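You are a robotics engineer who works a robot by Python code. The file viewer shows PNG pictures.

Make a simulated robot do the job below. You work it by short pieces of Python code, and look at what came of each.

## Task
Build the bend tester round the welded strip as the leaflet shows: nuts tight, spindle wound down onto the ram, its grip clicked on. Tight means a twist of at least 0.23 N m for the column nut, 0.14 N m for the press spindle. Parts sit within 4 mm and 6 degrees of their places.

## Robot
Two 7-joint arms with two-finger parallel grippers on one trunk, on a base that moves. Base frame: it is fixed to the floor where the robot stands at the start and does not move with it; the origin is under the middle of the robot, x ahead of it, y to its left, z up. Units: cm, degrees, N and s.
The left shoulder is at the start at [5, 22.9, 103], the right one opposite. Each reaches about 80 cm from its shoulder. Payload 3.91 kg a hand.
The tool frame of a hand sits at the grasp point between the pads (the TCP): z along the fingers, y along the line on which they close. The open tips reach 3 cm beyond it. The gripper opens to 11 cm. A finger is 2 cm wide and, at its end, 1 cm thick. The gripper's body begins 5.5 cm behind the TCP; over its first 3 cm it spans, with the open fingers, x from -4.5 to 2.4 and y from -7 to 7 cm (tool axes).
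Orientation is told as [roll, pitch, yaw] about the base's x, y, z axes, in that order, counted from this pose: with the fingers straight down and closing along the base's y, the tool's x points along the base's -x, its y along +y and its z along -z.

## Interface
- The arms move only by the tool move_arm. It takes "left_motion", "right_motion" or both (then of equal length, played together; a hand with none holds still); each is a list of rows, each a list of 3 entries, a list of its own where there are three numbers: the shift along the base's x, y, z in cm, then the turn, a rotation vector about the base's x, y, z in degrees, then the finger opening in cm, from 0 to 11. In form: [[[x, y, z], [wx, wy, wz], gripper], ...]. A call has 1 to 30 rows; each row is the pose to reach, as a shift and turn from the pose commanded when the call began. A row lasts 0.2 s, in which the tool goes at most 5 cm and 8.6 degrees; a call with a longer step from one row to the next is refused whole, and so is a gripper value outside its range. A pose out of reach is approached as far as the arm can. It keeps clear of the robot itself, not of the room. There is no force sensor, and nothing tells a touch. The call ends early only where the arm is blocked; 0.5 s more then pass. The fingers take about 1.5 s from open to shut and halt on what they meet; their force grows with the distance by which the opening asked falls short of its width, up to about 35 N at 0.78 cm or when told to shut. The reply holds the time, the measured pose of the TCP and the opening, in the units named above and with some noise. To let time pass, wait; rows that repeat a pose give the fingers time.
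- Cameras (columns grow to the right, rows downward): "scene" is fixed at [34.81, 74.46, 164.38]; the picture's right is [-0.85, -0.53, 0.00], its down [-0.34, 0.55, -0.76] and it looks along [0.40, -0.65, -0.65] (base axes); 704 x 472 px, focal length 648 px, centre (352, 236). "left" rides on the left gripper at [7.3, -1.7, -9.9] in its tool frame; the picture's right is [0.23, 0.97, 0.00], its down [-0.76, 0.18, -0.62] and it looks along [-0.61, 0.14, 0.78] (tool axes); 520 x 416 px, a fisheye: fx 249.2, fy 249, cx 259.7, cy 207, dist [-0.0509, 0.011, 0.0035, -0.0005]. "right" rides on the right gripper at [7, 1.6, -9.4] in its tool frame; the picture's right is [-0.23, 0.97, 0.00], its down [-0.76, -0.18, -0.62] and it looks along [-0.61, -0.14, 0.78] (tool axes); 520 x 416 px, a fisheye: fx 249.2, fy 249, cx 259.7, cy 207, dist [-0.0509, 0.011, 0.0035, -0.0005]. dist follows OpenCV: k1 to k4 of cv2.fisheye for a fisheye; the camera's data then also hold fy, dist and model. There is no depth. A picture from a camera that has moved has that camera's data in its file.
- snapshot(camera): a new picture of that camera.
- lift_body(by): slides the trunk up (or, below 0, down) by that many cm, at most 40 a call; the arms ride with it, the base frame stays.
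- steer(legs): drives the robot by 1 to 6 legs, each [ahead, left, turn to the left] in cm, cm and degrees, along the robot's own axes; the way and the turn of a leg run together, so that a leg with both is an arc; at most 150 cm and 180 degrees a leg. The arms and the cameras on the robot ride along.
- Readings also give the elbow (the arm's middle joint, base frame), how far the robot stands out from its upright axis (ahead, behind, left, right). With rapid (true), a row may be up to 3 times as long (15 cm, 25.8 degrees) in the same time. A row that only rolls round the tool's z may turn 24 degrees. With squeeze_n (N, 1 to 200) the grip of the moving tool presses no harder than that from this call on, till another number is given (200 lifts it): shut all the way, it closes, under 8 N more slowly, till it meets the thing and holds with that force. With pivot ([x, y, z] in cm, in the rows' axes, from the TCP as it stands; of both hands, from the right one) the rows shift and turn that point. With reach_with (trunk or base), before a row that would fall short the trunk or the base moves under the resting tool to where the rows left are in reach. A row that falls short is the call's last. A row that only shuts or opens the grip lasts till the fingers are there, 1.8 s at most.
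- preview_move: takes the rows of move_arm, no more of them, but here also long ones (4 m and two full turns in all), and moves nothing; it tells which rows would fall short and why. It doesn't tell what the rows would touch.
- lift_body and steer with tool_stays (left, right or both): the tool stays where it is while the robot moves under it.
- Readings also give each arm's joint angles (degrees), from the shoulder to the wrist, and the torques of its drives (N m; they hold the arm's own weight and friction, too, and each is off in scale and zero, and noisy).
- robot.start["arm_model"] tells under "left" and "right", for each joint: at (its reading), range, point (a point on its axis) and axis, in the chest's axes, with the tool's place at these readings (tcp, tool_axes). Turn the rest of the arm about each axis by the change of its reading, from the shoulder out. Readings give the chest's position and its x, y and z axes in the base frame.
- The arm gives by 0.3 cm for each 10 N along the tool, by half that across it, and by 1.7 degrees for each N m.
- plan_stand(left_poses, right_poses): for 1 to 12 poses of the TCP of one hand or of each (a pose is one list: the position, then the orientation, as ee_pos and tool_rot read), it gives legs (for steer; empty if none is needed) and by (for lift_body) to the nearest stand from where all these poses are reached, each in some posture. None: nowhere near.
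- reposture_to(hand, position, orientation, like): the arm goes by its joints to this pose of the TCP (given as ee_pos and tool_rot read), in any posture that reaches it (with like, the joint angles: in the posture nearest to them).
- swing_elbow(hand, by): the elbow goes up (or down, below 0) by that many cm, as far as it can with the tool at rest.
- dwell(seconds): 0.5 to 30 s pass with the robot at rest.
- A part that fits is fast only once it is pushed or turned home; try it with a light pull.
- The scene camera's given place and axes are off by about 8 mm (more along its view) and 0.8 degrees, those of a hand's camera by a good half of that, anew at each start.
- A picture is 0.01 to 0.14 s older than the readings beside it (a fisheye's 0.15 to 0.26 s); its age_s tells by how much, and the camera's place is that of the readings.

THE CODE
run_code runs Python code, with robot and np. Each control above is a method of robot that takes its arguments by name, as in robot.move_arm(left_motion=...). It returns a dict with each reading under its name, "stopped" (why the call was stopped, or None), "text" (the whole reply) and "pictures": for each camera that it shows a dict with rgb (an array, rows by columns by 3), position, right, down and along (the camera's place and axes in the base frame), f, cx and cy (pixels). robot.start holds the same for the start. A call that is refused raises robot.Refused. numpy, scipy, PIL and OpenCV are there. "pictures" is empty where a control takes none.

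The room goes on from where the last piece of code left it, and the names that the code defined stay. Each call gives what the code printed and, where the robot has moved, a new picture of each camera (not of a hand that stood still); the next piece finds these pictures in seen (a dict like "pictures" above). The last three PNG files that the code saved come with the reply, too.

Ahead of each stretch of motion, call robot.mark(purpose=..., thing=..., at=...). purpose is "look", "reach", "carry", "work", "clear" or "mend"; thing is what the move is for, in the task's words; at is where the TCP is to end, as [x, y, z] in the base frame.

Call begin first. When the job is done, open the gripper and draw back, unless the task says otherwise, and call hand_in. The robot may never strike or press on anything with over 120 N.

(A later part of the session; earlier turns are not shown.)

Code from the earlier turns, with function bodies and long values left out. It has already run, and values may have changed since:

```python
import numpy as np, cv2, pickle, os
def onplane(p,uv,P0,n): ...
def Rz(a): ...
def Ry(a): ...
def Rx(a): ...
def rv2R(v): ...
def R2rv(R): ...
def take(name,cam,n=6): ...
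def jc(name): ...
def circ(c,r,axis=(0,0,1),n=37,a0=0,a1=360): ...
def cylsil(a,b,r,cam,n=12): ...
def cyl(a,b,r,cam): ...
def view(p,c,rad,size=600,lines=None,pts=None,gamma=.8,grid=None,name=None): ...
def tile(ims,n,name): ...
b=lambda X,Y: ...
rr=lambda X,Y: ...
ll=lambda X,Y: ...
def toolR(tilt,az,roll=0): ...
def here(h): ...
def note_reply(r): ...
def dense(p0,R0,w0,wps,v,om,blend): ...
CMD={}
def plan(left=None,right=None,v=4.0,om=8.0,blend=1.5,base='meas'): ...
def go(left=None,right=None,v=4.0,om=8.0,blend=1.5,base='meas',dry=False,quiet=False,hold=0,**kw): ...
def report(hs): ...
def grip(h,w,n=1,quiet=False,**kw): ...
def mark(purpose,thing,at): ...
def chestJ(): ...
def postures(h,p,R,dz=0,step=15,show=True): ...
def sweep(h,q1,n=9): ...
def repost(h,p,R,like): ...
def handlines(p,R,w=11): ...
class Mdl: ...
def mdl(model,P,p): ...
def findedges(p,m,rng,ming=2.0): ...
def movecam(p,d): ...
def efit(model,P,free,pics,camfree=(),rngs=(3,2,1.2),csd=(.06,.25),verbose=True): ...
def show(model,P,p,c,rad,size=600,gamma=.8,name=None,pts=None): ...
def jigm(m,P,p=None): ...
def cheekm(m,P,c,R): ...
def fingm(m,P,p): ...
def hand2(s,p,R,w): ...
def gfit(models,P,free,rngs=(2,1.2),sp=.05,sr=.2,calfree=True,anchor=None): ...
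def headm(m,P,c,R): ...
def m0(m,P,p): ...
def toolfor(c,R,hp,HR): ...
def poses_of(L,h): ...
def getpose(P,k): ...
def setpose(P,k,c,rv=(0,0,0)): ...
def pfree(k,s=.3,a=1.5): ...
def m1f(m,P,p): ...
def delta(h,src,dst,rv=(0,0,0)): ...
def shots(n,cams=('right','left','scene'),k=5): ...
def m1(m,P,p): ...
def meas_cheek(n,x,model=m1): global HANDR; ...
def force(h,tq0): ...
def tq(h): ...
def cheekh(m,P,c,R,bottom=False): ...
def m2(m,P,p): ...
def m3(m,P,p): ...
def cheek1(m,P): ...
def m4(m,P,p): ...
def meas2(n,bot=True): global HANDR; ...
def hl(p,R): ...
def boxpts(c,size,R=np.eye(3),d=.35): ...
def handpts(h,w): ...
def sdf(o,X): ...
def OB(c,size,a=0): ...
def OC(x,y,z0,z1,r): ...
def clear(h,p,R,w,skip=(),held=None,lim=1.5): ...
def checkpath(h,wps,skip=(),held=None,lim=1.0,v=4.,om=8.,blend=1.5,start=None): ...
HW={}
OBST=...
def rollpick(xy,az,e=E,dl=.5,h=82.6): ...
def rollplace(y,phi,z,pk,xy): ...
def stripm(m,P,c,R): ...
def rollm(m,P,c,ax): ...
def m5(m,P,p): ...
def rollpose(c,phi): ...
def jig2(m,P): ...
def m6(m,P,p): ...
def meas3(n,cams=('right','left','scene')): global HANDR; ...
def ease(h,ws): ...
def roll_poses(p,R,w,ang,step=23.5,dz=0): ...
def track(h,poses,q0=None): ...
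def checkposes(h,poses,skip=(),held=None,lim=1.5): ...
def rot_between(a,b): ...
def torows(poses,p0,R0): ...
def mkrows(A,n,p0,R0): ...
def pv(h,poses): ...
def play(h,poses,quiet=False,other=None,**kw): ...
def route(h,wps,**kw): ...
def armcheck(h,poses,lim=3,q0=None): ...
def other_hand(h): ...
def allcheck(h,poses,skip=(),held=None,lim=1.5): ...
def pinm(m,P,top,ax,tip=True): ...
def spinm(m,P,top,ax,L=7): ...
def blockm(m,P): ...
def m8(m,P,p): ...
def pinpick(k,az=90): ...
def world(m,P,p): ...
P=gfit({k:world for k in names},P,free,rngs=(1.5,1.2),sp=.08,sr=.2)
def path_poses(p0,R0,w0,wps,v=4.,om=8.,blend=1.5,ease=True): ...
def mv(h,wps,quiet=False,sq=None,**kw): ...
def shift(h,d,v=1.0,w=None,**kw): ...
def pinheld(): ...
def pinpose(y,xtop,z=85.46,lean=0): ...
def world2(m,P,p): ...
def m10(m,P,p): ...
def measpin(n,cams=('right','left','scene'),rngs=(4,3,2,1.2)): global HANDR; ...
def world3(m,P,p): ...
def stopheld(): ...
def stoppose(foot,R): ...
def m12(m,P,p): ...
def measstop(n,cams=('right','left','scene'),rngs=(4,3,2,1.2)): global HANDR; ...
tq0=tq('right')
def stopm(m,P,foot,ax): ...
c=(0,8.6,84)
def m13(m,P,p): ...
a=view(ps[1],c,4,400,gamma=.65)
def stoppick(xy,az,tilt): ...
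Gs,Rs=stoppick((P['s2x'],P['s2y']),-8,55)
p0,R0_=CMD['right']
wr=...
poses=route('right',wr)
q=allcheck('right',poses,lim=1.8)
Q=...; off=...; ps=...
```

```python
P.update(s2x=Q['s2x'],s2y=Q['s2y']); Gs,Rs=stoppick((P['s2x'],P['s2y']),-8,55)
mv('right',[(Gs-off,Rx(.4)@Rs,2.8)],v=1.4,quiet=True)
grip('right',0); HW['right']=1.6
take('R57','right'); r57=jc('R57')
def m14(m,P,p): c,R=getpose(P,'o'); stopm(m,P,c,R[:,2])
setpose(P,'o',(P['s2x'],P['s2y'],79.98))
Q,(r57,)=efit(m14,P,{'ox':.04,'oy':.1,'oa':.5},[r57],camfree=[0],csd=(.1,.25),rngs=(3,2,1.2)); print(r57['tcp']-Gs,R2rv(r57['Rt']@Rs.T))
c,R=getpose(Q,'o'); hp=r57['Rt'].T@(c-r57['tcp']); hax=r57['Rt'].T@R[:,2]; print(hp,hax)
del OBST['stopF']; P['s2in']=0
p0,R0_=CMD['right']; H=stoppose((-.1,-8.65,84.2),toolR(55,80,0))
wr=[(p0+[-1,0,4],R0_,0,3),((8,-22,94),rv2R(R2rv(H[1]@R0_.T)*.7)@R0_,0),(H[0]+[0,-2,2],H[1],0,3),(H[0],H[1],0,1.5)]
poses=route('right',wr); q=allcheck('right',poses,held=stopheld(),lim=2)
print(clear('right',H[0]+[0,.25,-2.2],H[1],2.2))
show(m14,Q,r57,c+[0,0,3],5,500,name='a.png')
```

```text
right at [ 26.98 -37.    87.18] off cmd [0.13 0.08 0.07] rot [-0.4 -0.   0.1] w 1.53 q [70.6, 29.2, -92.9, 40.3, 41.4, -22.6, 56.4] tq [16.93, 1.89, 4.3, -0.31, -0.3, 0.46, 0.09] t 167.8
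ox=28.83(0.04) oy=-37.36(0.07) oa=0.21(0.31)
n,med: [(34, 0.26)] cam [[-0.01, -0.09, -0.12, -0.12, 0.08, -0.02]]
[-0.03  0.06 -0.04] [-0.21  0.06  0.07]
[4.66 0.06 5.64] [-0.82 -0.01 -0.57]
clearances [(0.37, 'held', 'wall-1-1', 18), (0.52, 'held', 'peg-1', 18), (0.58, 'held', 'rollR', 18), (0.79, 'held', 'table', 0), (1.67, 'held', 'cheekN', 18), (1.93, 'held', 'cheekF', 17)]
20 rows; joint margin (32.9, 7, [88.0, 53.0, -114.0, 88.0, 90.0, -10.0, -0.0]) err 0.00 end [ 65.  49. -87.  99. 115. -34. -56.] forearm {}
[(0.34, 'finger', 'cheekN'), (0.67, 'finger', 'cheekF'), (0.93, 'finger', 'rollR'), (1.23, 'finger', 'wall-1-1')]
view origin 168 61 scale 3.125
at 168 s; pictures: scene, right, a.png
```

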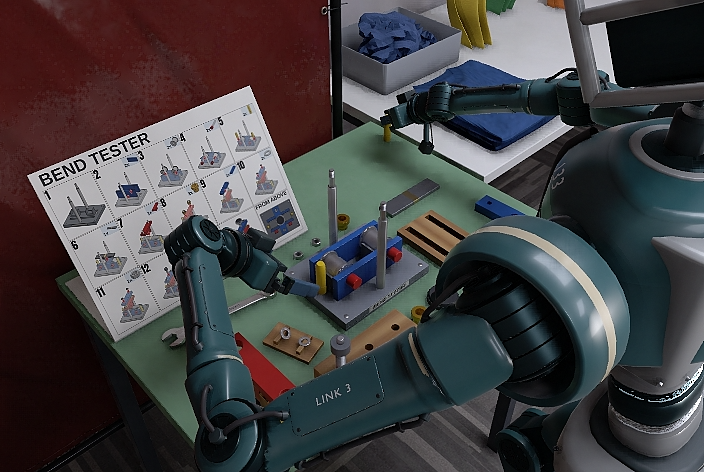

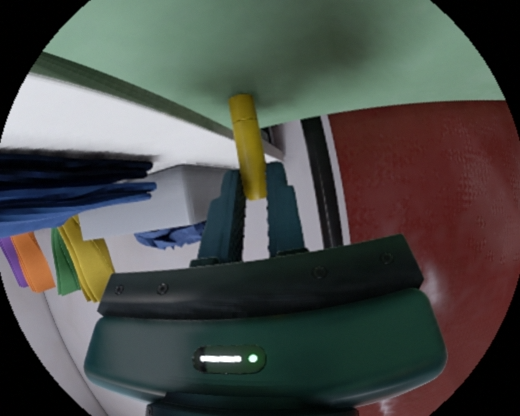

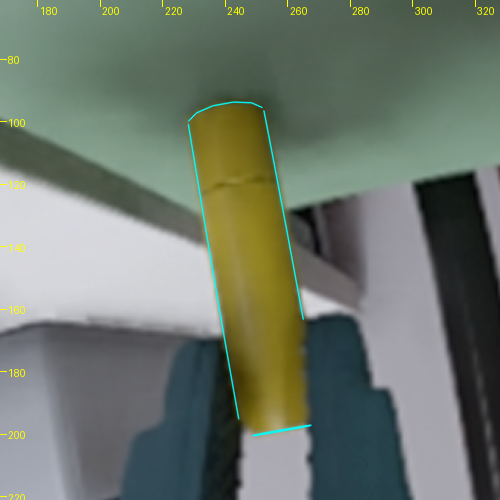

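```python
if pv('right',poses):
    mark('carry','far yellow stop',H[0]-[0,0,2.2]); play('right',poses)
    Q,ps=measstop(58); c=(0,-8.5,85)
    tile([show(m12,Q,ps[0],c,5,600,.65),show(m12,Q,ps[2],c,6,600,.65)],2,'a.png')
```

```text
preview: every row is in reach
right at [ -0.35 -10.46  91.39] off cmd [0.08 0.1  0.14] rot [-0.05 -0.31  0.24] w 1.53 q [101.8, 38.1, -137.3, 99.0, 13.1, 19.8, 65.4] tq [13.32, 0.43, 5.72, -0.58, 0.24, 0.38, 0.06] t 172.5
ox=0.11(0.03) oy=-8.64(0.05) oz=84.22(0.02) oa=-1.12(0.66) ob=-0.35(0.38)
n,med: [(568, 0.32), (534, 0.29), (748, 0.24)] cam [[0.17, 0.06, -0.09, -0.1, 0.11, -0.08], [0.01, 0.06, -0.14, 0.11, -0.09, -0.04]]
tcp-cmd [0.19 0.09 0.01] [-0.21 -0.25  0.13] foot by hand [ 0.12 -8.59 84.2 ]
view origin 167 32 scale 3.896
view origin 356 201 scale 9.091
at 172 s; pictures: scene, right, a.png
```

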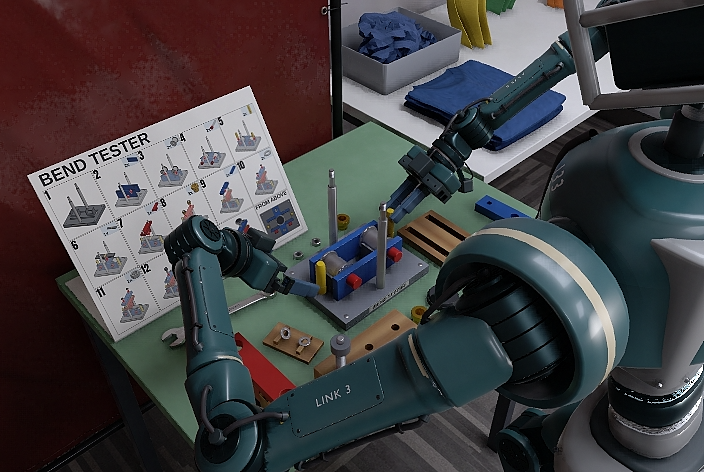

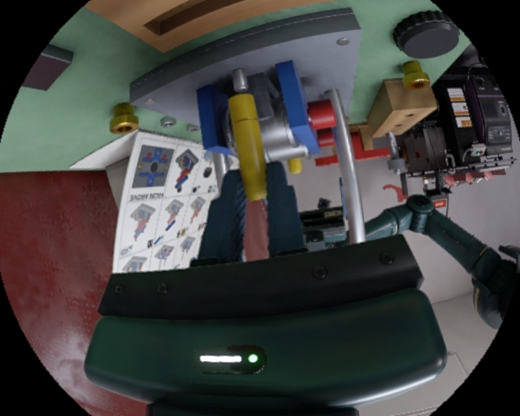

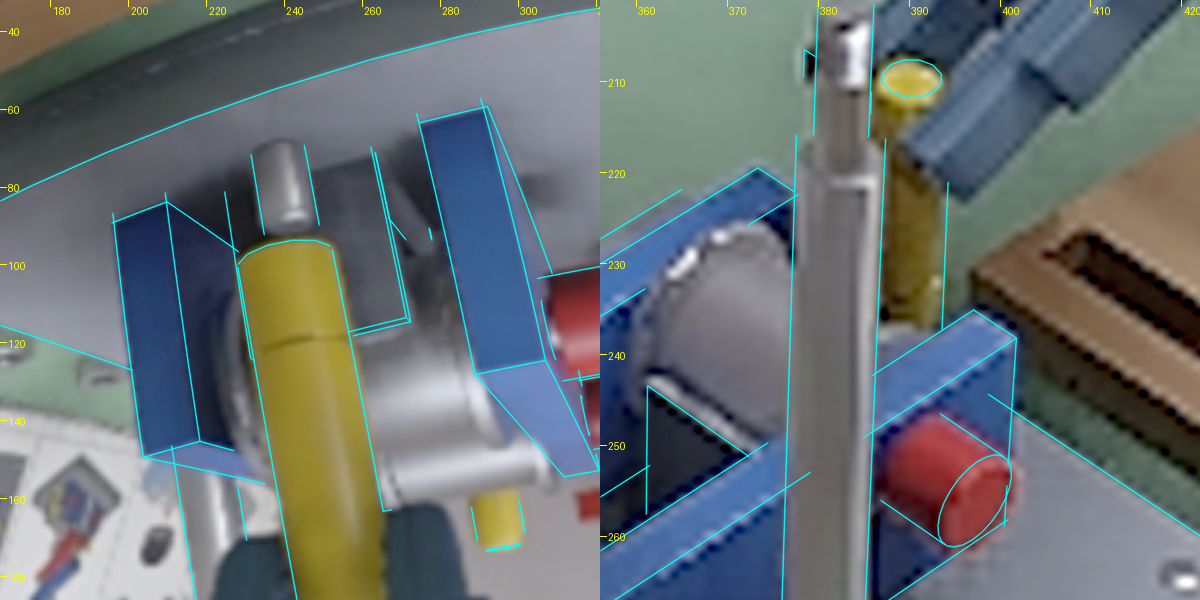

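```python
tq0=tq('right'); p,R=CMD['right']
mv('right',[(p+[-.15,.22,-.2],R,0,.25),(p+[-.15,.22,-1.3],R,0,.35)],blend=1); F=force('right',tq0); print(F)
if F[2]<7:
    shift('right',(0,0,-1.35),v=.45); print(force('right',tq0))
Q,ps=measstop(59); c=(0,-8.5,85)
show(m12,Q,ps[0],c,5,500,.65,name='a.png')
```

```text
right at [ -0.47 -10.24  90.05] off cmd [0.1  0.11 0.1 ] rot [-0.38 -0.5   0.11] w 1.51 q [99.2, 38.0, -136.2, 98.3, 12.9, 18.8, 64.0] tq [12.42, -0.2, 5.9, 0.61, 0.29, 0.74, 0.15] t 174.1
[ 2.05 -1.78  0.27 -0.04  0.01  0.14]
right at [ -0.51 -10.23  89.11] off cmd [0.07 0.11 0.51] rot [ 0.55 -0.41  0.03] w 1.55 q [96.6, 38.3, -134.8, 96.7, 12.9, 19.6, 62.7] tq [7.58, -0.94, 2.15, -0.22, -0.28, -0.19, 0.04] t 175.6
[-0.92 -3.74 13.21 -0.21 -0.   -0.12]
ox=-0.10(0.03) oy=-8.64(0.05) oz=82.09(0.01) oa=0.79(0.68) ob=-1.12(0.38)
n,med: [(500, 0.31), (536, 0.31), (743, 0.24)] cam [[0.04, -0.06, 0.01, -0.3, 0.05, -0.11], [0.06, 0.07, -0.02, 0.09, -0.06, 0.14]]
tcp-cmd [ 0.15 -0.07  0.48] [ 0.23 -0.45 -0.02] foot by hand [-0.05 -8.47 82.04]
view origin 167 61 scale 3.125
at 176 s; pictures: scene, right, a.png
```

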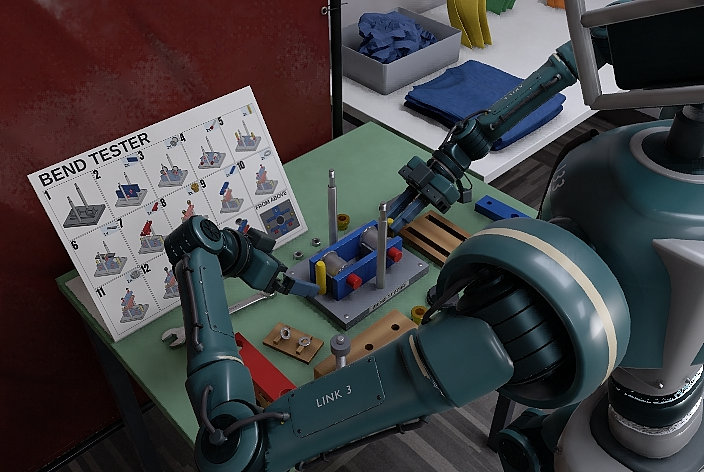

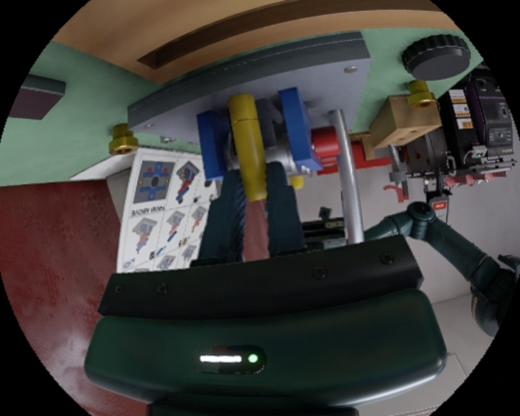

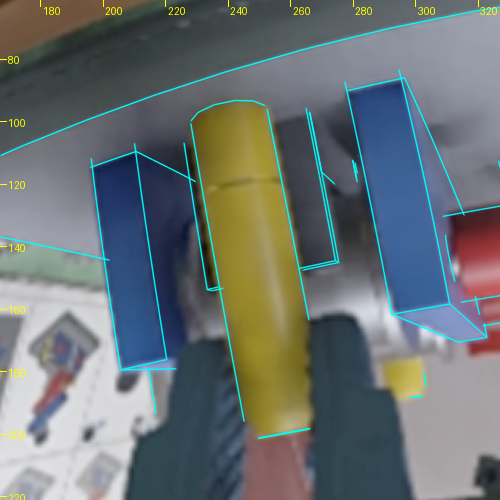

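```python
P['sR']=(-.03,-8.42,82.03); OBST['stopR']=OC(-.03,-8.42,82,88.7,.8); OBST['strip']=OB((P['px'],P['py'],80.39),(3.88,14.94,.8))
Rt_=toolR(15,90,0); cs=np.array([P['px'],P['py'],P['pz']]); Gt=cs+[0,-1.3,80.38-P['pz']]-3*Rt_[:,2]
print(clear('right',Gt,Rt_,5,skip=('strip',)))
Pl=Gt-cs+[0,.09,88.15]; print(clear('right',Pl,Rt_,4.5,lim=1.5))
p0,R0_=CMD['right']; p0=p0+[0,0,.35]; HW['right']=0
wr=[(p0+[0,-2.5,2.5],R0_,2.3,2),((5,-21,93),toolR(25,88,0),5.2),(Gt+[0,0,5],Rt_,5.2),(Gt+[0,0,2.2],Rt_,5.2,2)]
poses=path_poses(p0,R0_,2.3,wr); q=allcheck('right',poses,lim=1.8); pv('right',poses)
x=postures('right',Gt,Rt_,step=30)
```

```text
[(0.14, 'finger', 'table')]
[(0.56, 'body', 'colF'), (0.56, 'body', 'colN'), (0.68, 'finger', 'cheekF'), (0.68, 'finger', 'cheekN'), (0.95, 'body', 'studF'), (0.95, 'body', 'studN'), (1.27, 'finger', 'rollR')]
clearances [(0.22, 'finger', 'stopR', 0), (0.45, 'finger', 'cheekN', 0), (1.17, 'finger', 'cheekF', 0), (1.43, 'finger', 'rollR', 0), (1.67, 'finger', 'strip', 11), (1.74, 'finger', 'wall-1-1', 0)]
13 rows; joint margin (0.0, 3, [112.0, 35.0, -147.0, 95.0, 3.0, 28.0, 78.0]) err 1.36 end [  99.   27. -142.   63.  -36.   50.   99.] forearm {}
preview: every row is in reach
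right -30 [  48   -9   31   60  -15 -105 -108] margin 10 elbow [-19. -21.  98.] err 0.0
right 0 [  43    4    5   60   15 -104  -93] margin 10 elbow [-20. -28.  97.] err 0.0
right 30 [ 45  19 -22  60  44 -97 -79] margin 18 elbow [-21. -35.  98.] err 0.0
right 30 [  45   19  -22   60 -136   97  101] margin 18 elbow [-21. -35.  98.] err 0.0
right 60 [ 55  31 -52  60  70 -84 -71] margin 30 elbow [-20. -40. 103.] err 0.0
right 60 [  55   31  -52   60 -110   84  109] margin 30 elbow [-20. -40. 103.] err 0.0
right 90 [ 71  36 -88  60  96 -69 -69] margin 45 elbow [-18. -42. 110.] err 0.0
right 90 [ 71  36 -88  60 -84  69 111] margin 45 elbow [-18. -42. 110.] err 0.0
right 120 [  88   32 -123   60  124  -55  -75] margin 23 elbow [-16. -40. 116.] err 0.0
right 120 [  88   32 -123   60  -56   55  105] margin 23 elbow [-16. -40. 116.] err 0.0
at 176 s; pictures: scene
```

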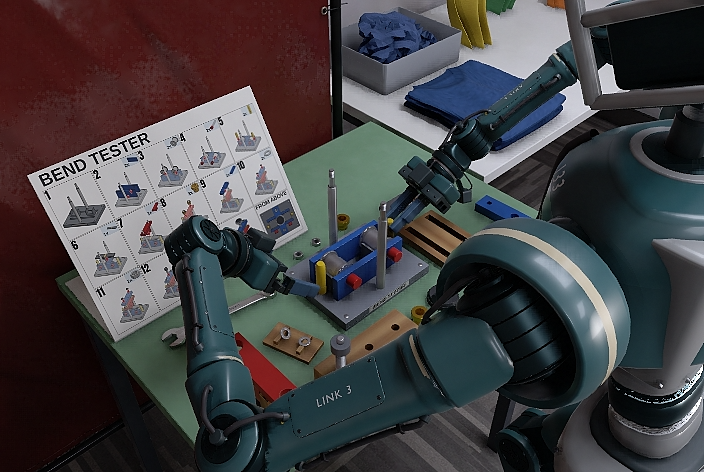

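```python
mark('clear','far yellow stop',p0+[0,-3,3])
shift('right',(0,0,.35),v=.5,quiet=True,ease=False); grip('right',2.3,quiet=True)
mark('reach','welded strip',Gt); play('right',route('right',wr)); ps=shots(60); HANDR=(ps[0]['tcp'],ps[0]['Rt'],ps[0]['w'])
def world4(m,P,p):
    world3(m,P,p)
    for k in('sL','sR'): stopm(m,P,np.array(P[k]),np.array([0,0,1.]))
Q,ps=efit(world4,P,{'px':.1,'py':.1,'pa':.5,'pz':.1,'pw':.05,'pl':.05},ps,camfree=[0,1],csd=(.12,.3),rngs=(3,2,1.2)); off=ps[0]['tcp']-CMD['right'][0]; print(off,R2rv(ps[0]['Rt']@CMD['right'][1].T))
tile([show(world4,Q,ps[0],(6,-18,83),13,600,.7),show(world4,Q,ps[2],(0,-3,85),10,600,.7)],2,'a.png')
```

```text
right at [  9.44 -26.27  85.59] off cmd [0.28 0.11 0.11] rot [ 0.1  -0.1   0.17] w 5.18 q [94.0, 31.5, -129.3, 62.7, -50.5, 54.3, 104.6] tq [15.8, 0.59, 4.61, -2.29, 0.27, -0.13, 0.03] t 179.7
px=9.24(0.04) py=-24.27(0.04) pa=90.08(0.21) pz=80.73(0.04) pw=3.83(0.02) pl=14.95(0.04)
n,med: [(100, 0.21), (532, 0.3), (791, 0.26)] cam [[-0.04, 0.07, -0.17, 0.01, -0.05, 0.08], [0.0, 0.08, -0.14, 0.1, -0.0, 0.09]]
[ 0.16  0.11 -0.04] [ 0.1  -0.21  0.27]
view origin 162 83 scale 2.000
view origin 313 193 scale 5.455
at 180 s; pictures: scene, right, a.png
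```

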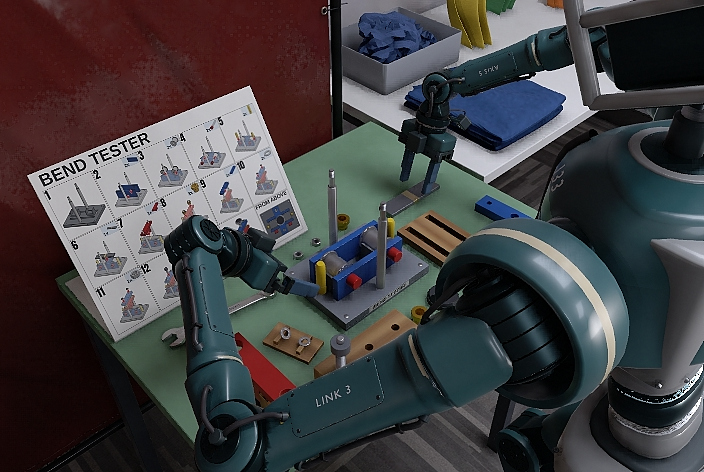

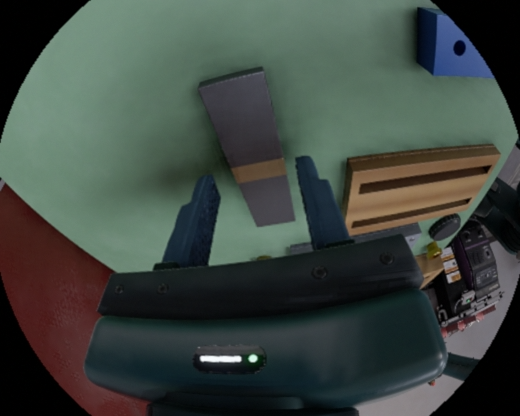

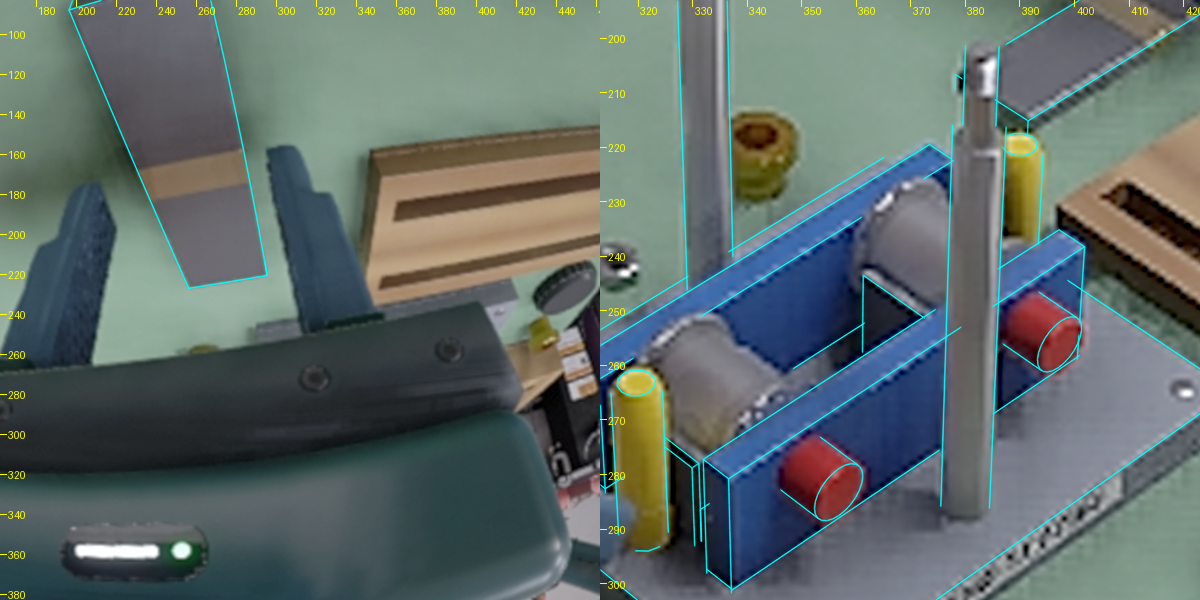

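```python
P.update(px=9.22,py=-24.28,pz=80.76,pw=3.84,pa=90.08); cs=np.array([P['px'],P['py'],P['pz']]); Gt=cs+[0,-1.3,80.38-P['pz']]-3*Rt_[:,2]
mv('right',[(Gt-off,Rt_,4.7)],v=1.0,quiet=True)
grip('right',0); HW['right']=3.84
take('R61','right'); HANDR=(*here('right'),3.84)
Q,(r61,)=efit(world4,P,{'px':.1,'pa':.7},[jc('R61')],camfree=[0],csd=(.12,.3),rngs=(3,2,1.2)); print(r61['tcp']-Gt,R2rv(r61['Rt']@Rt_.T))
cs[0]=Q['px']; hp=r61['Rt'].T@(cs-r61['tcp']); HR=r61['Rt'].T@Rz(Q['pa']); print(hp)
held=boxpts((0,0,-.39),(14.95,3.84,.78),d=.5)@HR.T+hp
del OBST['strip']; P['stripin']=0
p0,R0_=CMD['right']; H=toolfor((-.12,0,90.0),Rz(90),hp,HR)
wr=[(p0+[0,0,4],R0_,0,3),(H[0]+[1.5,-19,1.5],H[1],0),(H[0]+[0,-9,1.2],H[1],0),(H[0]+[0,-.5,1],H[1],0,3),(H[0],H[1],0,1.2)]
poses=route('right',wr); q=allcheck('right',poses,held=held,lim=1.5)
```

```text
right at [  9.12 -26.4   83.41] off cmd [0.05 0.06 0.1 ] rot [ 0.1  -0.19  0.05] w 3.76 q [90.7, 31.3, -127.1, 61.1, -52.5, 53.6, 104.3] tq [15.67, 0.46, 4.82, -2.15, 0.15, -0.07, 0.05] t 182.0
px=9.19(0.06) pa=90.13(0.19)
n,med: [(66, 0.09)] cam [[0.16, 0.07, -0.12, -0.12, -0.15, -0.04]]
[-0.03  0.02  0.07] [-0.04 -0.43  0.07]
[-1.32  0.01  3.03]
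clearances [(0.54, 'held', 'stopR', 13), (0.61, 'held', 'stopL', 13), (0.7, 'held', 'table', 0), (0.78, 'body', 'colN', 13), (0.84, 'body', 'studN', 13), (0.93, 'finger', 'table', 0), (0.97, 'body', 'colF', 13), (1.02, 'body', 'studF', 13)]
15 rows; joint margin (18.4, 4, [108.0, 39.0, -129.0, 92.0, -62.0, 54.0, 127.0]) err 0.00 end [ 104.   14. -121.   87.  -66.   50.  153.] forearm {}
at 182 s; pictures: scene, right
```

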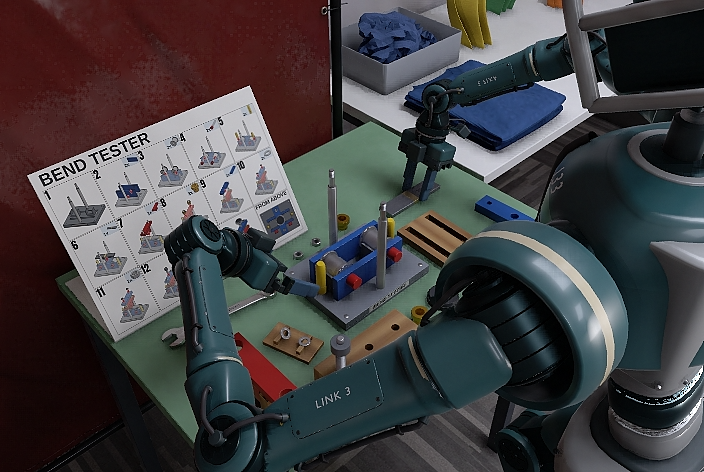

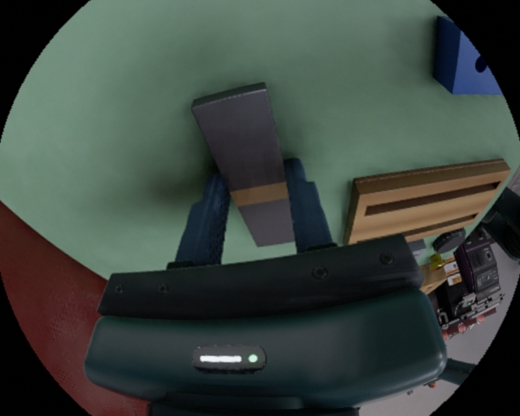

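```python
P.update(r1x=0.,r2x=0.,r1y=-4.9,r2y=5.06,rzz=85.44,rl=4.62)
def world5(m,P,p):
    jigm(m,P); blockm(m,P); spinm(m,P,np.array([P['spx'],P['spy'],P['spz']]),(0,0,-1)) if P.get('spin',1) else None
    if P.get('headin',1): headm(m,P,np.array([P['hx'],P['hy'],P['hz']]),Rz(P['ha']))
    for k in'NF': cheekh(m,P,np.array([P['c%sx'%k],P['cy'],P['cz']]),Rz(90))
    for k in'12':
        rollm(m,P,np.array([P['r%sx'%k],P['r%sy'%k],P['rzz']]),(1,0,0)); m.cyl((P['q%s'%k]+1.8,P['r%sy'%k],85.46),(P['q%s'%k],P['r%sy'%k],85.46),1.04)
    for k in('sL','sR'): stopm(m,P,np.array(P[k]),np.array([0,0,1.]))
    if 'oh' in p: m.hand(*p['oh'])
P.update(q1=-5.5,q2=-5.46)
def m15(m,P,p):
    world5(m,P,p); c,R=getpose(P,'o'); R=R@Rz(90); m.box(c-R[:,2]*.39,(P['pl'],P['pw'],.78),R,bottom=True)
def shots2(n,h,cams=('right','left','scene')):
    ps=shots(n,cams); w=ps[cams.index(h)]
    for p in ps:
        if p is not w: p['oh']=(w['tcp'],w['Rt'],w['w'])
    return ps,w
def measobj(n,h,model,R0=np.eye(3),extra={},fix=(),cams=('right','left','scene'),rngs=(4,3,2,1.2),sd=(.2,1.5)):
    """held thing: pose 'o' = its frame times R0 transposed"""
    ps,w=shots2(n,h,cams); setpose(P,'o',w['tcp']+w['Rt']@hp,R2rv(w['Rt']@HR@R0.T))
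    fr={k:v for k,v in pfree('o',*sd).items() if k not in fix}; fr.update(extra)
    Q,ps=efit(model,P,fr,ps,camfree=[i for i,c in enumerate(cams) if c!='scene'],csd=(.12,.3),rngs=rngs); w=ps[cams.index(h)]
    print('tcp-cmd',w['tcp']-CMD[h][0],R2rv(w['Rt']@CMD[h][1].T),'by hand',w['tcp']+w['Rt']@hp,R2rv(w['Rt']@HR@R0.T)); return Q,ps
if pv('right',poses):
    mark('carry','welded strip',H[0]-[0,0,1.85]); play('right',poses)
    Q,ps=measobj(62,'right',m15,Rz(90),extra={'r1x':.15,'r2x':.15,'q1':.2,'q2':.2})
    tile([show(m15,Q,ps[0],(0,-3,88),8,600,.65),show(m15,Q,ps[1],(0,6,88),5,600,.65),show(m15,Q,ps[2],(0,0,87),10,600,.65)],3,'a.png')
```

```text
preview: every row is in reach
right at [-0.08 -1.99 92.66] off cmd [0.04 0.07 0.07] rot [ 0.04 -0.44  0.13] w 3.75 q [103.8, 13.1, -122.1, 87.4, -66.5, 48.7, 152.5] tq [15.84, 0.86, 7.16, -2.65, 0.11, -0.54, 0.07] t 185.1
ox=-0.09(0.01) oy=0.16(0.01) oz=90.01(0.01) oa=0.06(0.10) ob=-0.60(0.41) oc=0.01(0.10) r1x=-0.15(0.01) r2x=-0.14(0.01) q1=-5.63(0.02) q2=-5.55(0.02)
n,med: [(456, 0.26), (605, 0.33), (775, 0.24)] cam [[0.01, 0.03, 0.04, -0.11, 0.06, -0.03], [0.01, 0.05, -0.04, 0.15, -0.04, -0.03]]
tcp-cmd [0.04 0.15 0.03] [-0.06 -0.41  0.11] by hand [-0.07  0.15 90.03] [-0.06 -0.41  0.11]
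view origin 122 14 scale 2.400
view origin 192 113 scale 5.769
view origin 299 190 scale 5.263
at 185 s; pictures: scene, right, a.png
```

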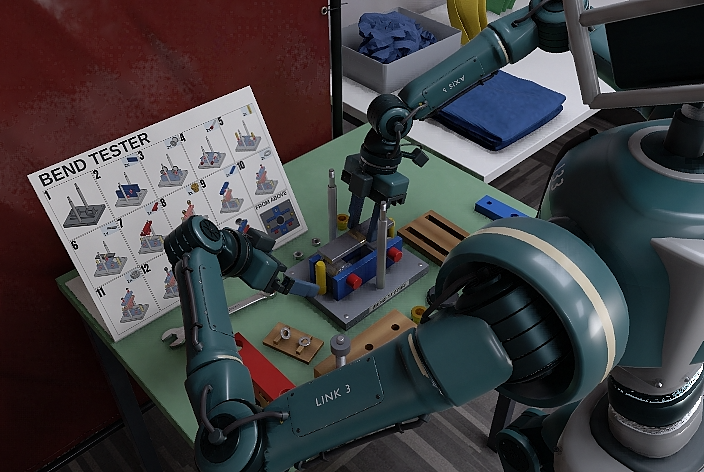

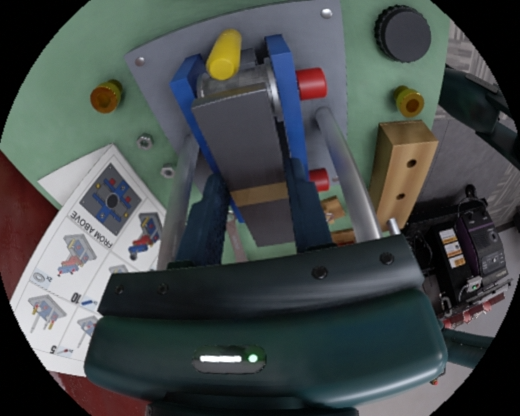

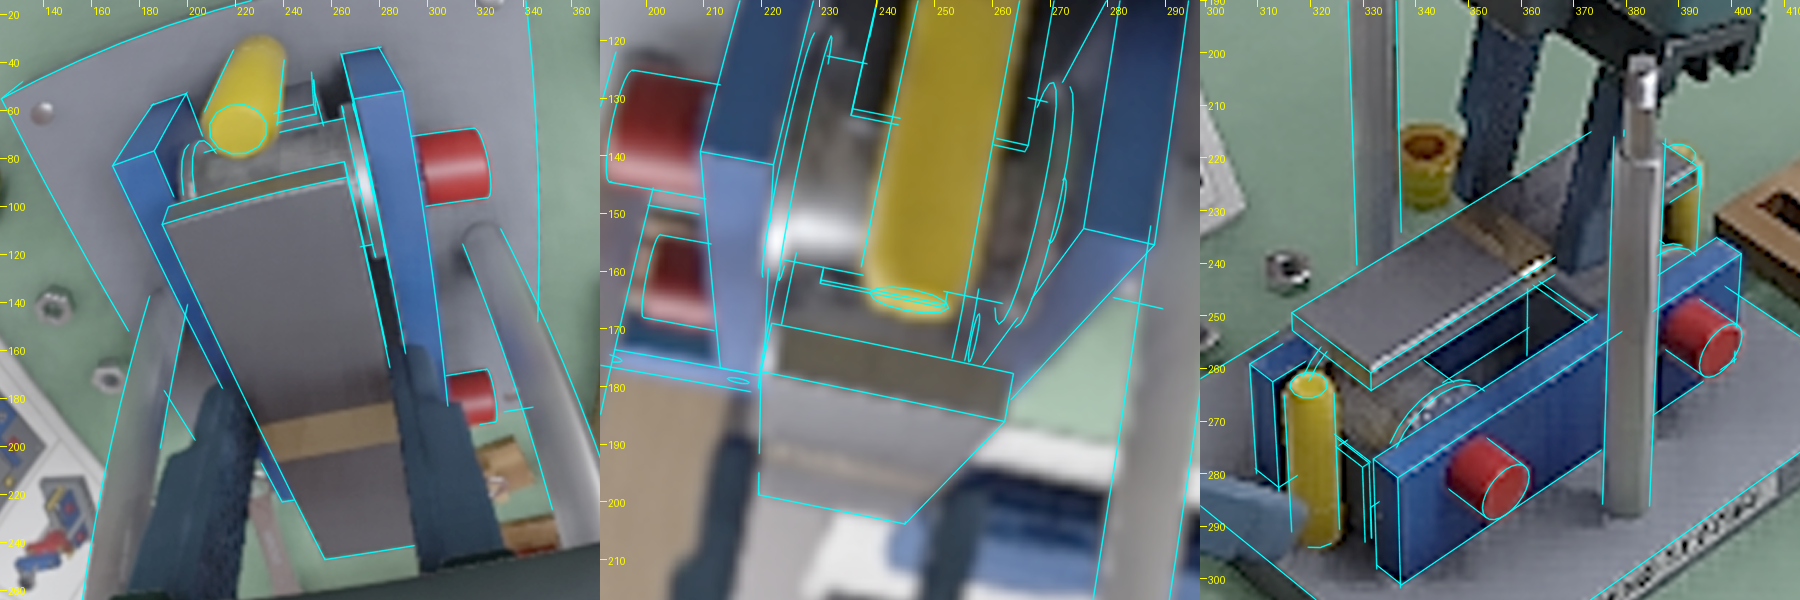

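```python
P.update({k:Q[k] for k in('r1x','r2x','q1','q2')}); tq0=tq('right'); p,R=CMD['right']
mv('right',[(p+[-.01,-.08,-.3],Ry(.4)@R,0,.4),(p+[-.01,-.08,-2.0],Ry(.4)@R,0,.45)],blend=1); print(force('right',tq0))
Q,ps=measobj(63,'right',m15,Rz(90))
tile([view(ps[0],(0,-5,88),5,500,gamma=.65),view(ps[1],(0,6,88),5,500,gamma=.65),view(ps[2],(0,2,87),8,500,gamma=.65)],3,'a.png')
```

```text
right at [ 0.   -2.08 90.67] off cmd [0.14 0.06 0.08] rot [ 0.04 -0.36  0.16] w 3.75 q [101.5, 12.8, -122.9, 86.2, -67.2, 47.4, 151.8] tq [15.33, 1.1, 6.49, -1.65, 0.15, -0.43, 0.06] t 186.8
[ 3.51  2.22  0.69 -0.36  0.52  0.12]
ox=-0.06(0.01) oy=-0.02(0.01) oz=88.10(0.01) oa=0.02(0.11) ob=-0.17(0.41) oc=-0.01(0.10)
n,med: [(425, 0.29), (574, 0.3), (747, 0.25)] cam [[0.03, 0.01, -0.02, -0.13, 0.04, -0.18], [0.01, 0.05, -0.04, 0.15, -0.04, -0.03]]
tcp-cmd [0.09 0.05 0.11] [-0.04 -0.38  0.03] by hand [-0.05 -0.04 88.11] [-0.04  0.02  0.03]
view origin 145 41 scale 2.660
view origin 192 113 scale 4.808
view origin 302 207 scale 5.435
at 187 s; pictures: scene, right, a.png
```

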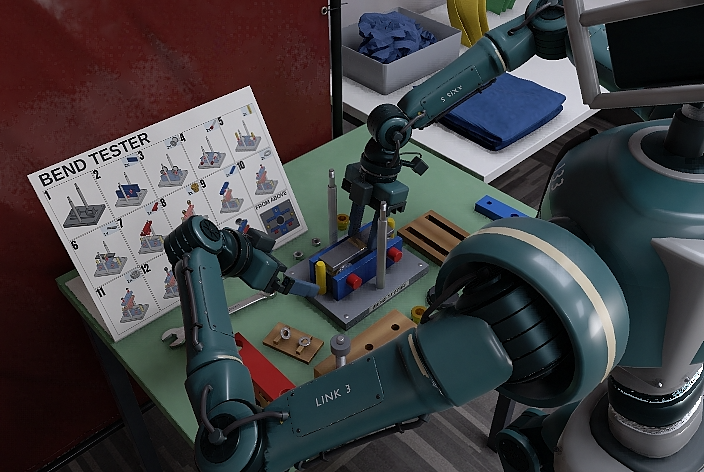

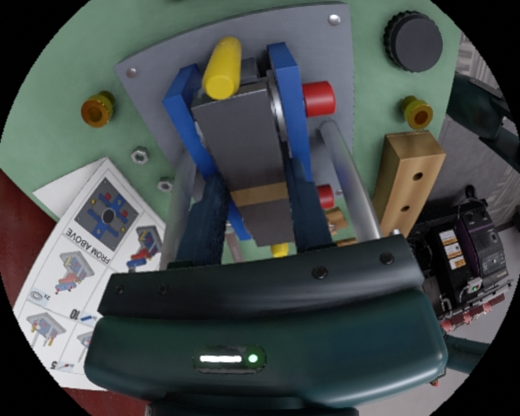

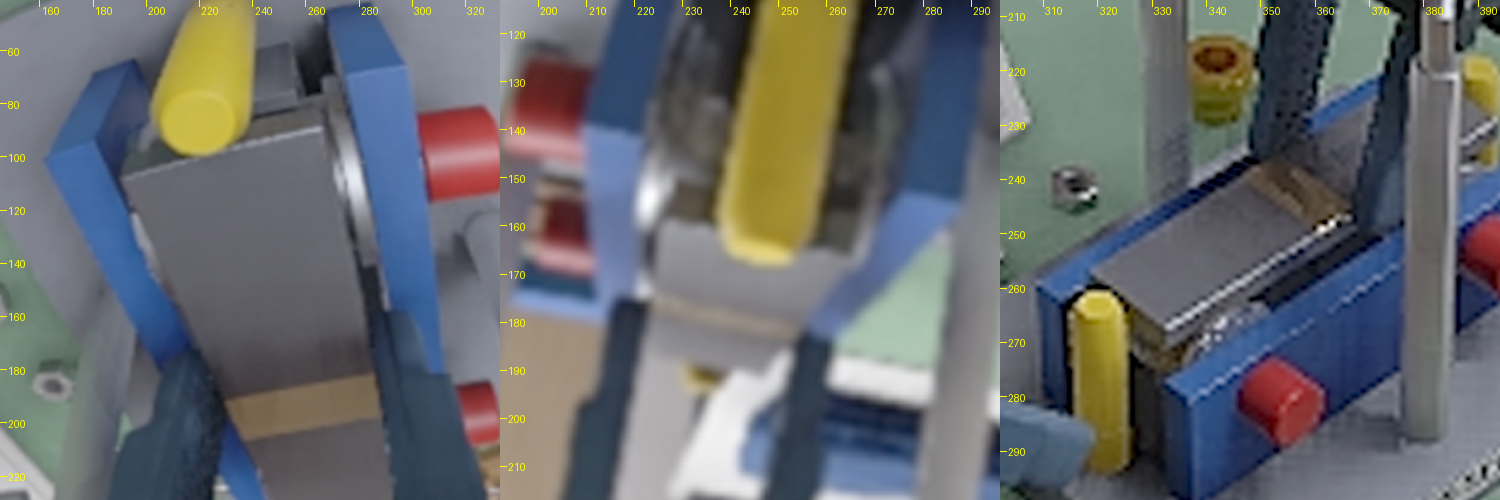

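```python
shift('right',(0,0.08,-.18),v=.3,quiet=True,ease=False)
mark('clear','welded strip',CMD['right'][0]+[0,-8,6])
grip('right',4.5); HW['right']=0
Q,ps=measobj(64,'right',m15,Rz(90)); P['strip']=(getpose(Q,'o'))
c=(-10,28.6,85)
tile([view(jc('R47'),c,11,600,gamma=.7),view(jc('R5'),c,10,600,gamma=.7),view(jc('R45'),c,10,600,gamma=.7),view(jc('S0'),c,11,600,gamma=.7),view(jc('L1'),c,11,600,gamma=.7),view(jc('R47'),(-15.3,-3,81),6,600,gamma=.7)],3,'a.png')
```

```text
right at [-0.16 -2.07 90.28] off cmd [-0.02 -0.01 -0.13] rot [-0.06 -0.26  0.18] w 4.45 q [101.1, 12.4, -123.1, 85.9, -67.3, 47.3, 151.9] tq [14.71, 1.48, 5.69, -1.51, -0.03, -0.29, 0.11] t 188.0
ox=-0.06(0.01) oy=0.03(0.02) oz=88.09(0.02) oa=-0.01(0.14) ob=-0.31(0.44) oc=-0.06(0.09)
n,med: [(449, 0.27), (599, 0.32), (734, 0.24)] cam [[0.04, 0.06, 0.05, -0.16, 0.19, -0.05], [0.02, 0.06, -0.06, 0.08, -0.02, -0.12]]
tcp-cmd [-0.01  0.13 -0.03] [-0.17 -0.14  0.18] by hand [-0.16  0.12 87.78] [-0.17  0.26  0.18]
view origin -42 109 scale 3.371
view origin 306 187 scale 5.769
view origin 159 98 scale 4.225
view origin 191 306 scale 4.167
view origin 285 94 scale 6.977
view origin 291 125 scale 4.110
at 188 s; pictures: scene, right, a.png
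```

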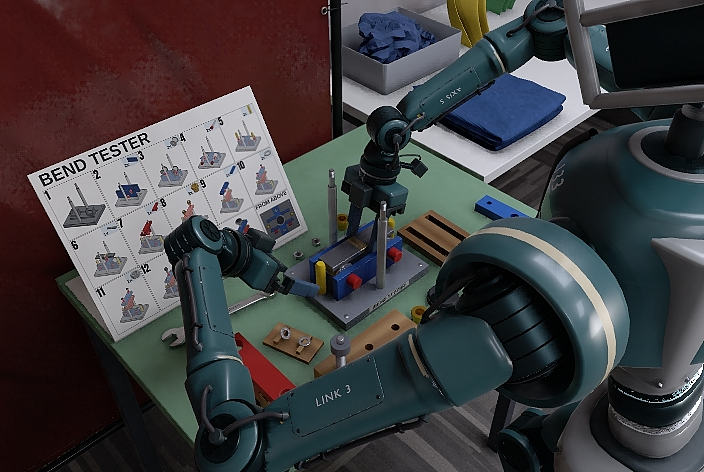

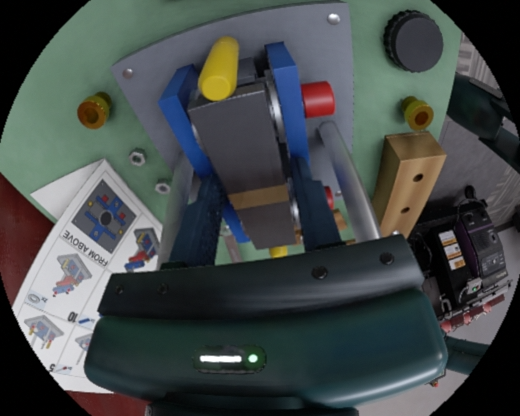

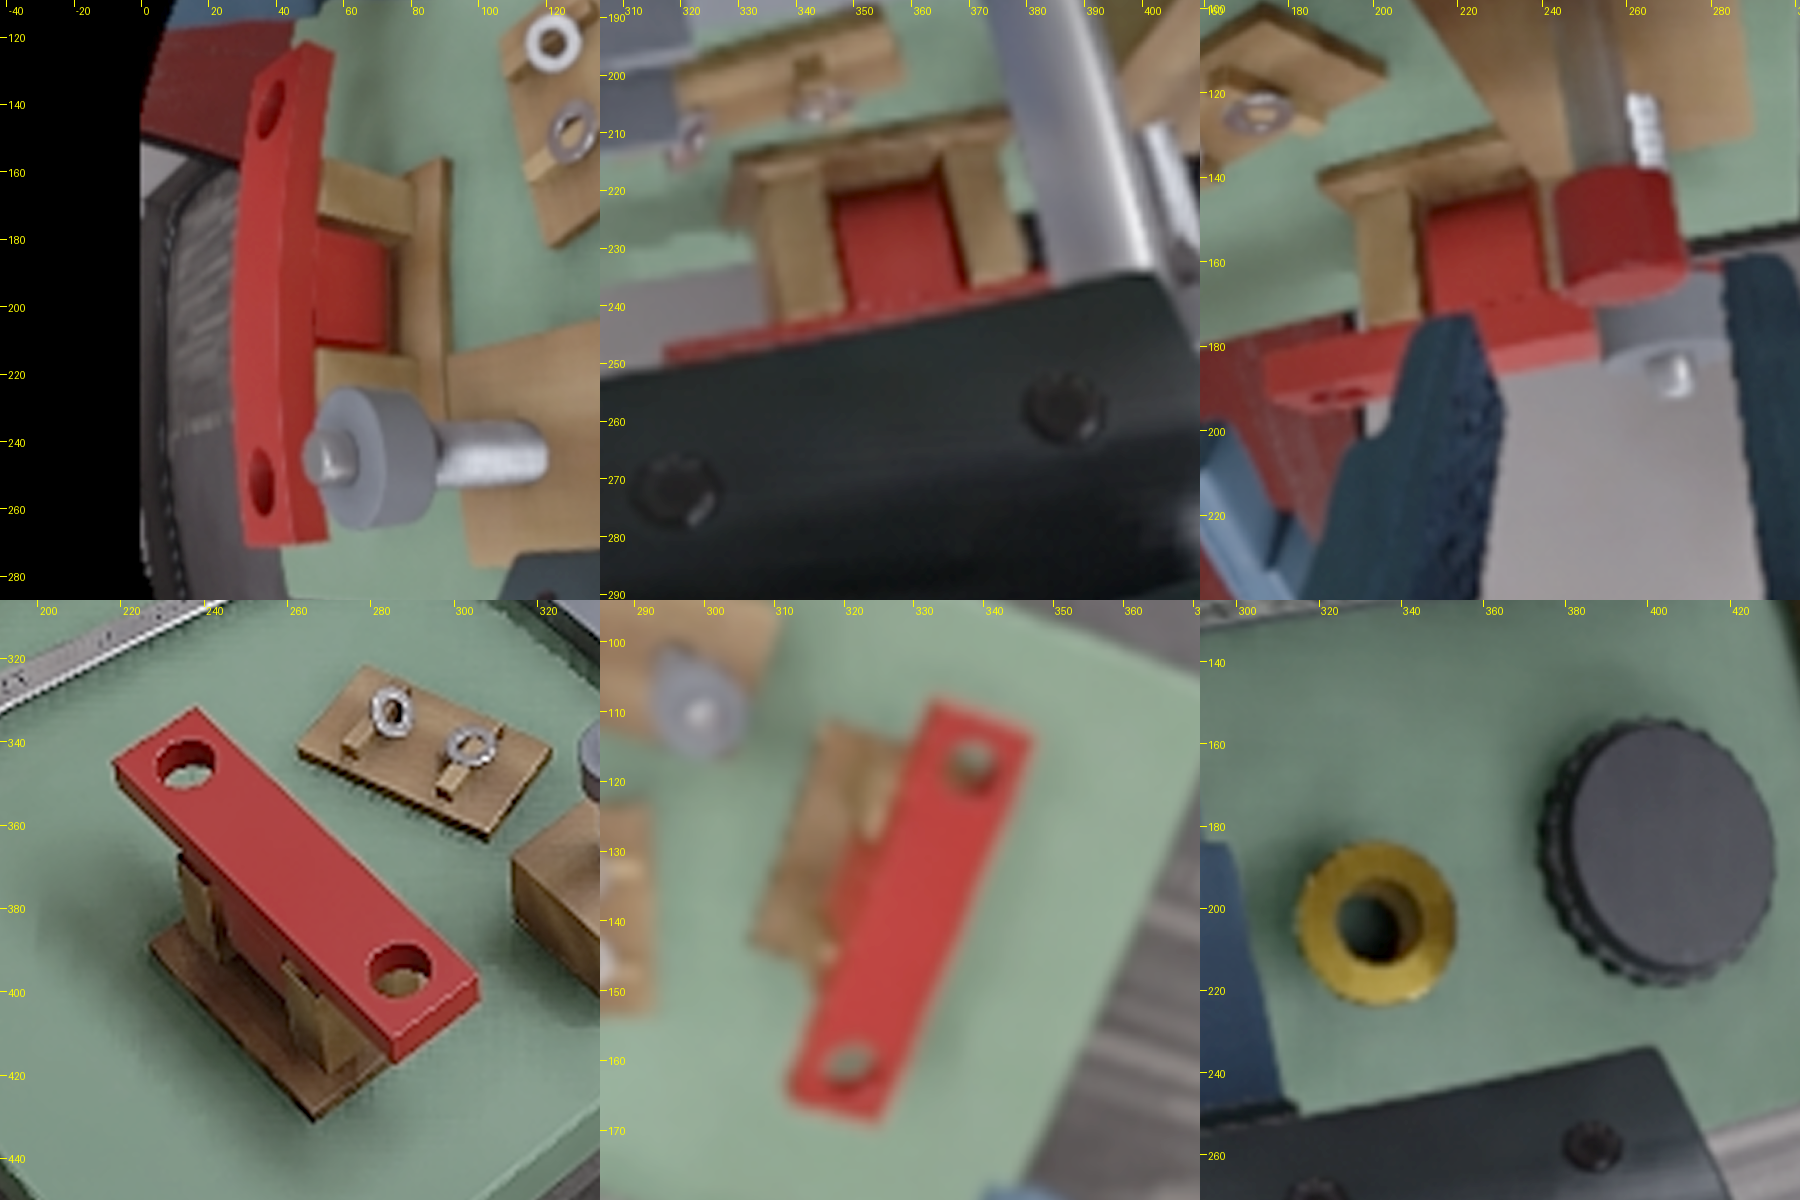

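```python
P.update(mx=-10.,my=28.55,mz=87.25,ma=0.,ml=16.4,mw=4.,mh=1.6,md=6.18,mr=1.15,mnl=4.4,mnh=4.4,mnw=1.4,
 u1x=-15.4,u1y=-.2,u2x=12.1,u2y=-7.55,uz=82.45,uR=1.5,ur=1.1,uh=.82,uf=.7,gx=-14.75,gy=-7.05,gz=81.3,gR=2.9,gr=2.55)
def ramm(m,P,c,R):
    m.box(c-R[:,2]*P['mh']/2,(P['ml'],P['mw'],P['mh']),R,bottom=True)
    for k in(-1,1): m.line(circ(c+R[:,0]*k*P['md']+R[:,2]*.005,P['mr'],R[:,2],17))
    m.box(c-R[:,2]*(P['mh']+P['mnh']/2),(P['mnl'],P['mnw'],P['mnh']),R,edges=P.get('nose',False),bottom=True)
def bushm(m,P,top,ax=np.array([0,0,1.])):
    top=np.asarray(top,float); m.cyl(top-ax*P['uf'],top,P['uR'],ca=True); m.cyl(top-ax*(P['uz']-79.98),top-ax*P['uf'],P['ur'],cb=False,ca=True); m.line(circ(top+ax*.005,P['uh'],ax,17))
def m16(m,P,p):
    ramm(m,P,np.array([P['mx'],P['my'],P['mz']]),Rz(P['ma']))
    for k in(-1,1): m.box((P['mx']+k*3.3,P['my'],83.2),(2.2,3,4.8),edges=False)
    m.cyl((P['spx'],P['spy'],84),(P['spx'],P['spy'],91),1.5,sil=False,cb=False)
Q,_=efit(m16,P,{**{k:.3 for k in 'mx my mz ml mw mh md mr'.split()},'ma':2},[jc(k) for k in('S0','L1','R1','R47','R37')],rngs=(3,2,1.2,1)); P.update(Q)
def m17(m,P,p):
    for k in'12': bushm(m,P,(P['u%sx'%k],P['u%sy'%k],P['uz']))
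    m.line(circ((P['gx'],P['gy'],P['gz']),P['gr'])); m.box((0,0,84),(17,21,8),edges=False); blockm(m,P)
    for s in(-1,1): m.cyl((s*6.2,0,82),(s*6.2,0,101),.8,sil=False,cb=False)
pics=[jc(k) for k in('S0','R47','R11','R22','R35','R64','L2')]
Q,pics=efit(m17,P,{k:.3 for k in 'u1x u1y u2x u2y uz uR ur uh uf gx gy gz gr'.split()},pics,camfree=[1,2,3,4,5],csd=(.1,.15),rngs=(3,2,1.2,1)); P.update(Q)
r45=jc('R45'); print('nose',[onplane(r45,uv,[0,P['my']-.6,0],[0,1,0]) for uv in[(212.5,147.5),(237.5,144)]])
tile([show(m16,P,jc('R47'),(-10,28.6,85),11,450,.7),show(m17,P,pics[2],(12,-7.5,81),3,450,.7),show(m17,P,pics[4],(-15.4,-.2,81),3,450,.7),show(m17,P,pics[3],(-15,-5,81),6,450,.7)],4,'a.png')
```

```text
mx=-9.81(0.01) my=28.67(0.01) mz=87.03(0.01) ml=16.30(0.03) mw=3.73(0.03) mh=1.50(0.03) md=6.19(0.02) mr=1.09(0.02) ma=0.06(0.11)
n,med: [(128, 0.13), (117, 0.38), (123, 0.21), (107, 0.3), (41, 0.46)] cam []
u1x=-15.40(0.01) u1y=-0.20(0.01) u2x=12.19(0.05) u2y=-7.55(0.05) uz=82.35(0.01) uR=1.47(0.01) ur=1.04(0.01) uh=0.81(0.01) uf=0.89(0.02) gx=-14.83(0.02) gy=-7.06(0.02) gz=81.43(0.02) gr=2.49(0.01)
n,med: [(196, 0.13), (117, 0.16), (76, 0.11), (212, 0.14), (136, 0.21), (173, 0.15), (172, 0.28)] cam [[-0.01, 0.05, -0.08, 0.01, -0.01, 0.01], [0.05, -0.0, -0.03, -0.1, -0.04, -0.14], [0.02, 0.07, -0.01, 0.02, -0.02, 0.0], [0.1, -0.02, -0.09, -0.07, -0.05, 0.03], [0.05, 0.02, 0.09, -0.02, 0.05, -0.0]]
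nose [array([-7.85, 28.07, 81.35]), array([-11.6 ,  28.07,  81.69])]
view origin -42 109 scale 2.528
view origin 78 101 scale 5.488
view origin 171 -26 scale 5.233
view origin 330 33 scale 2.961
at 188 s; pictures: a.png
```

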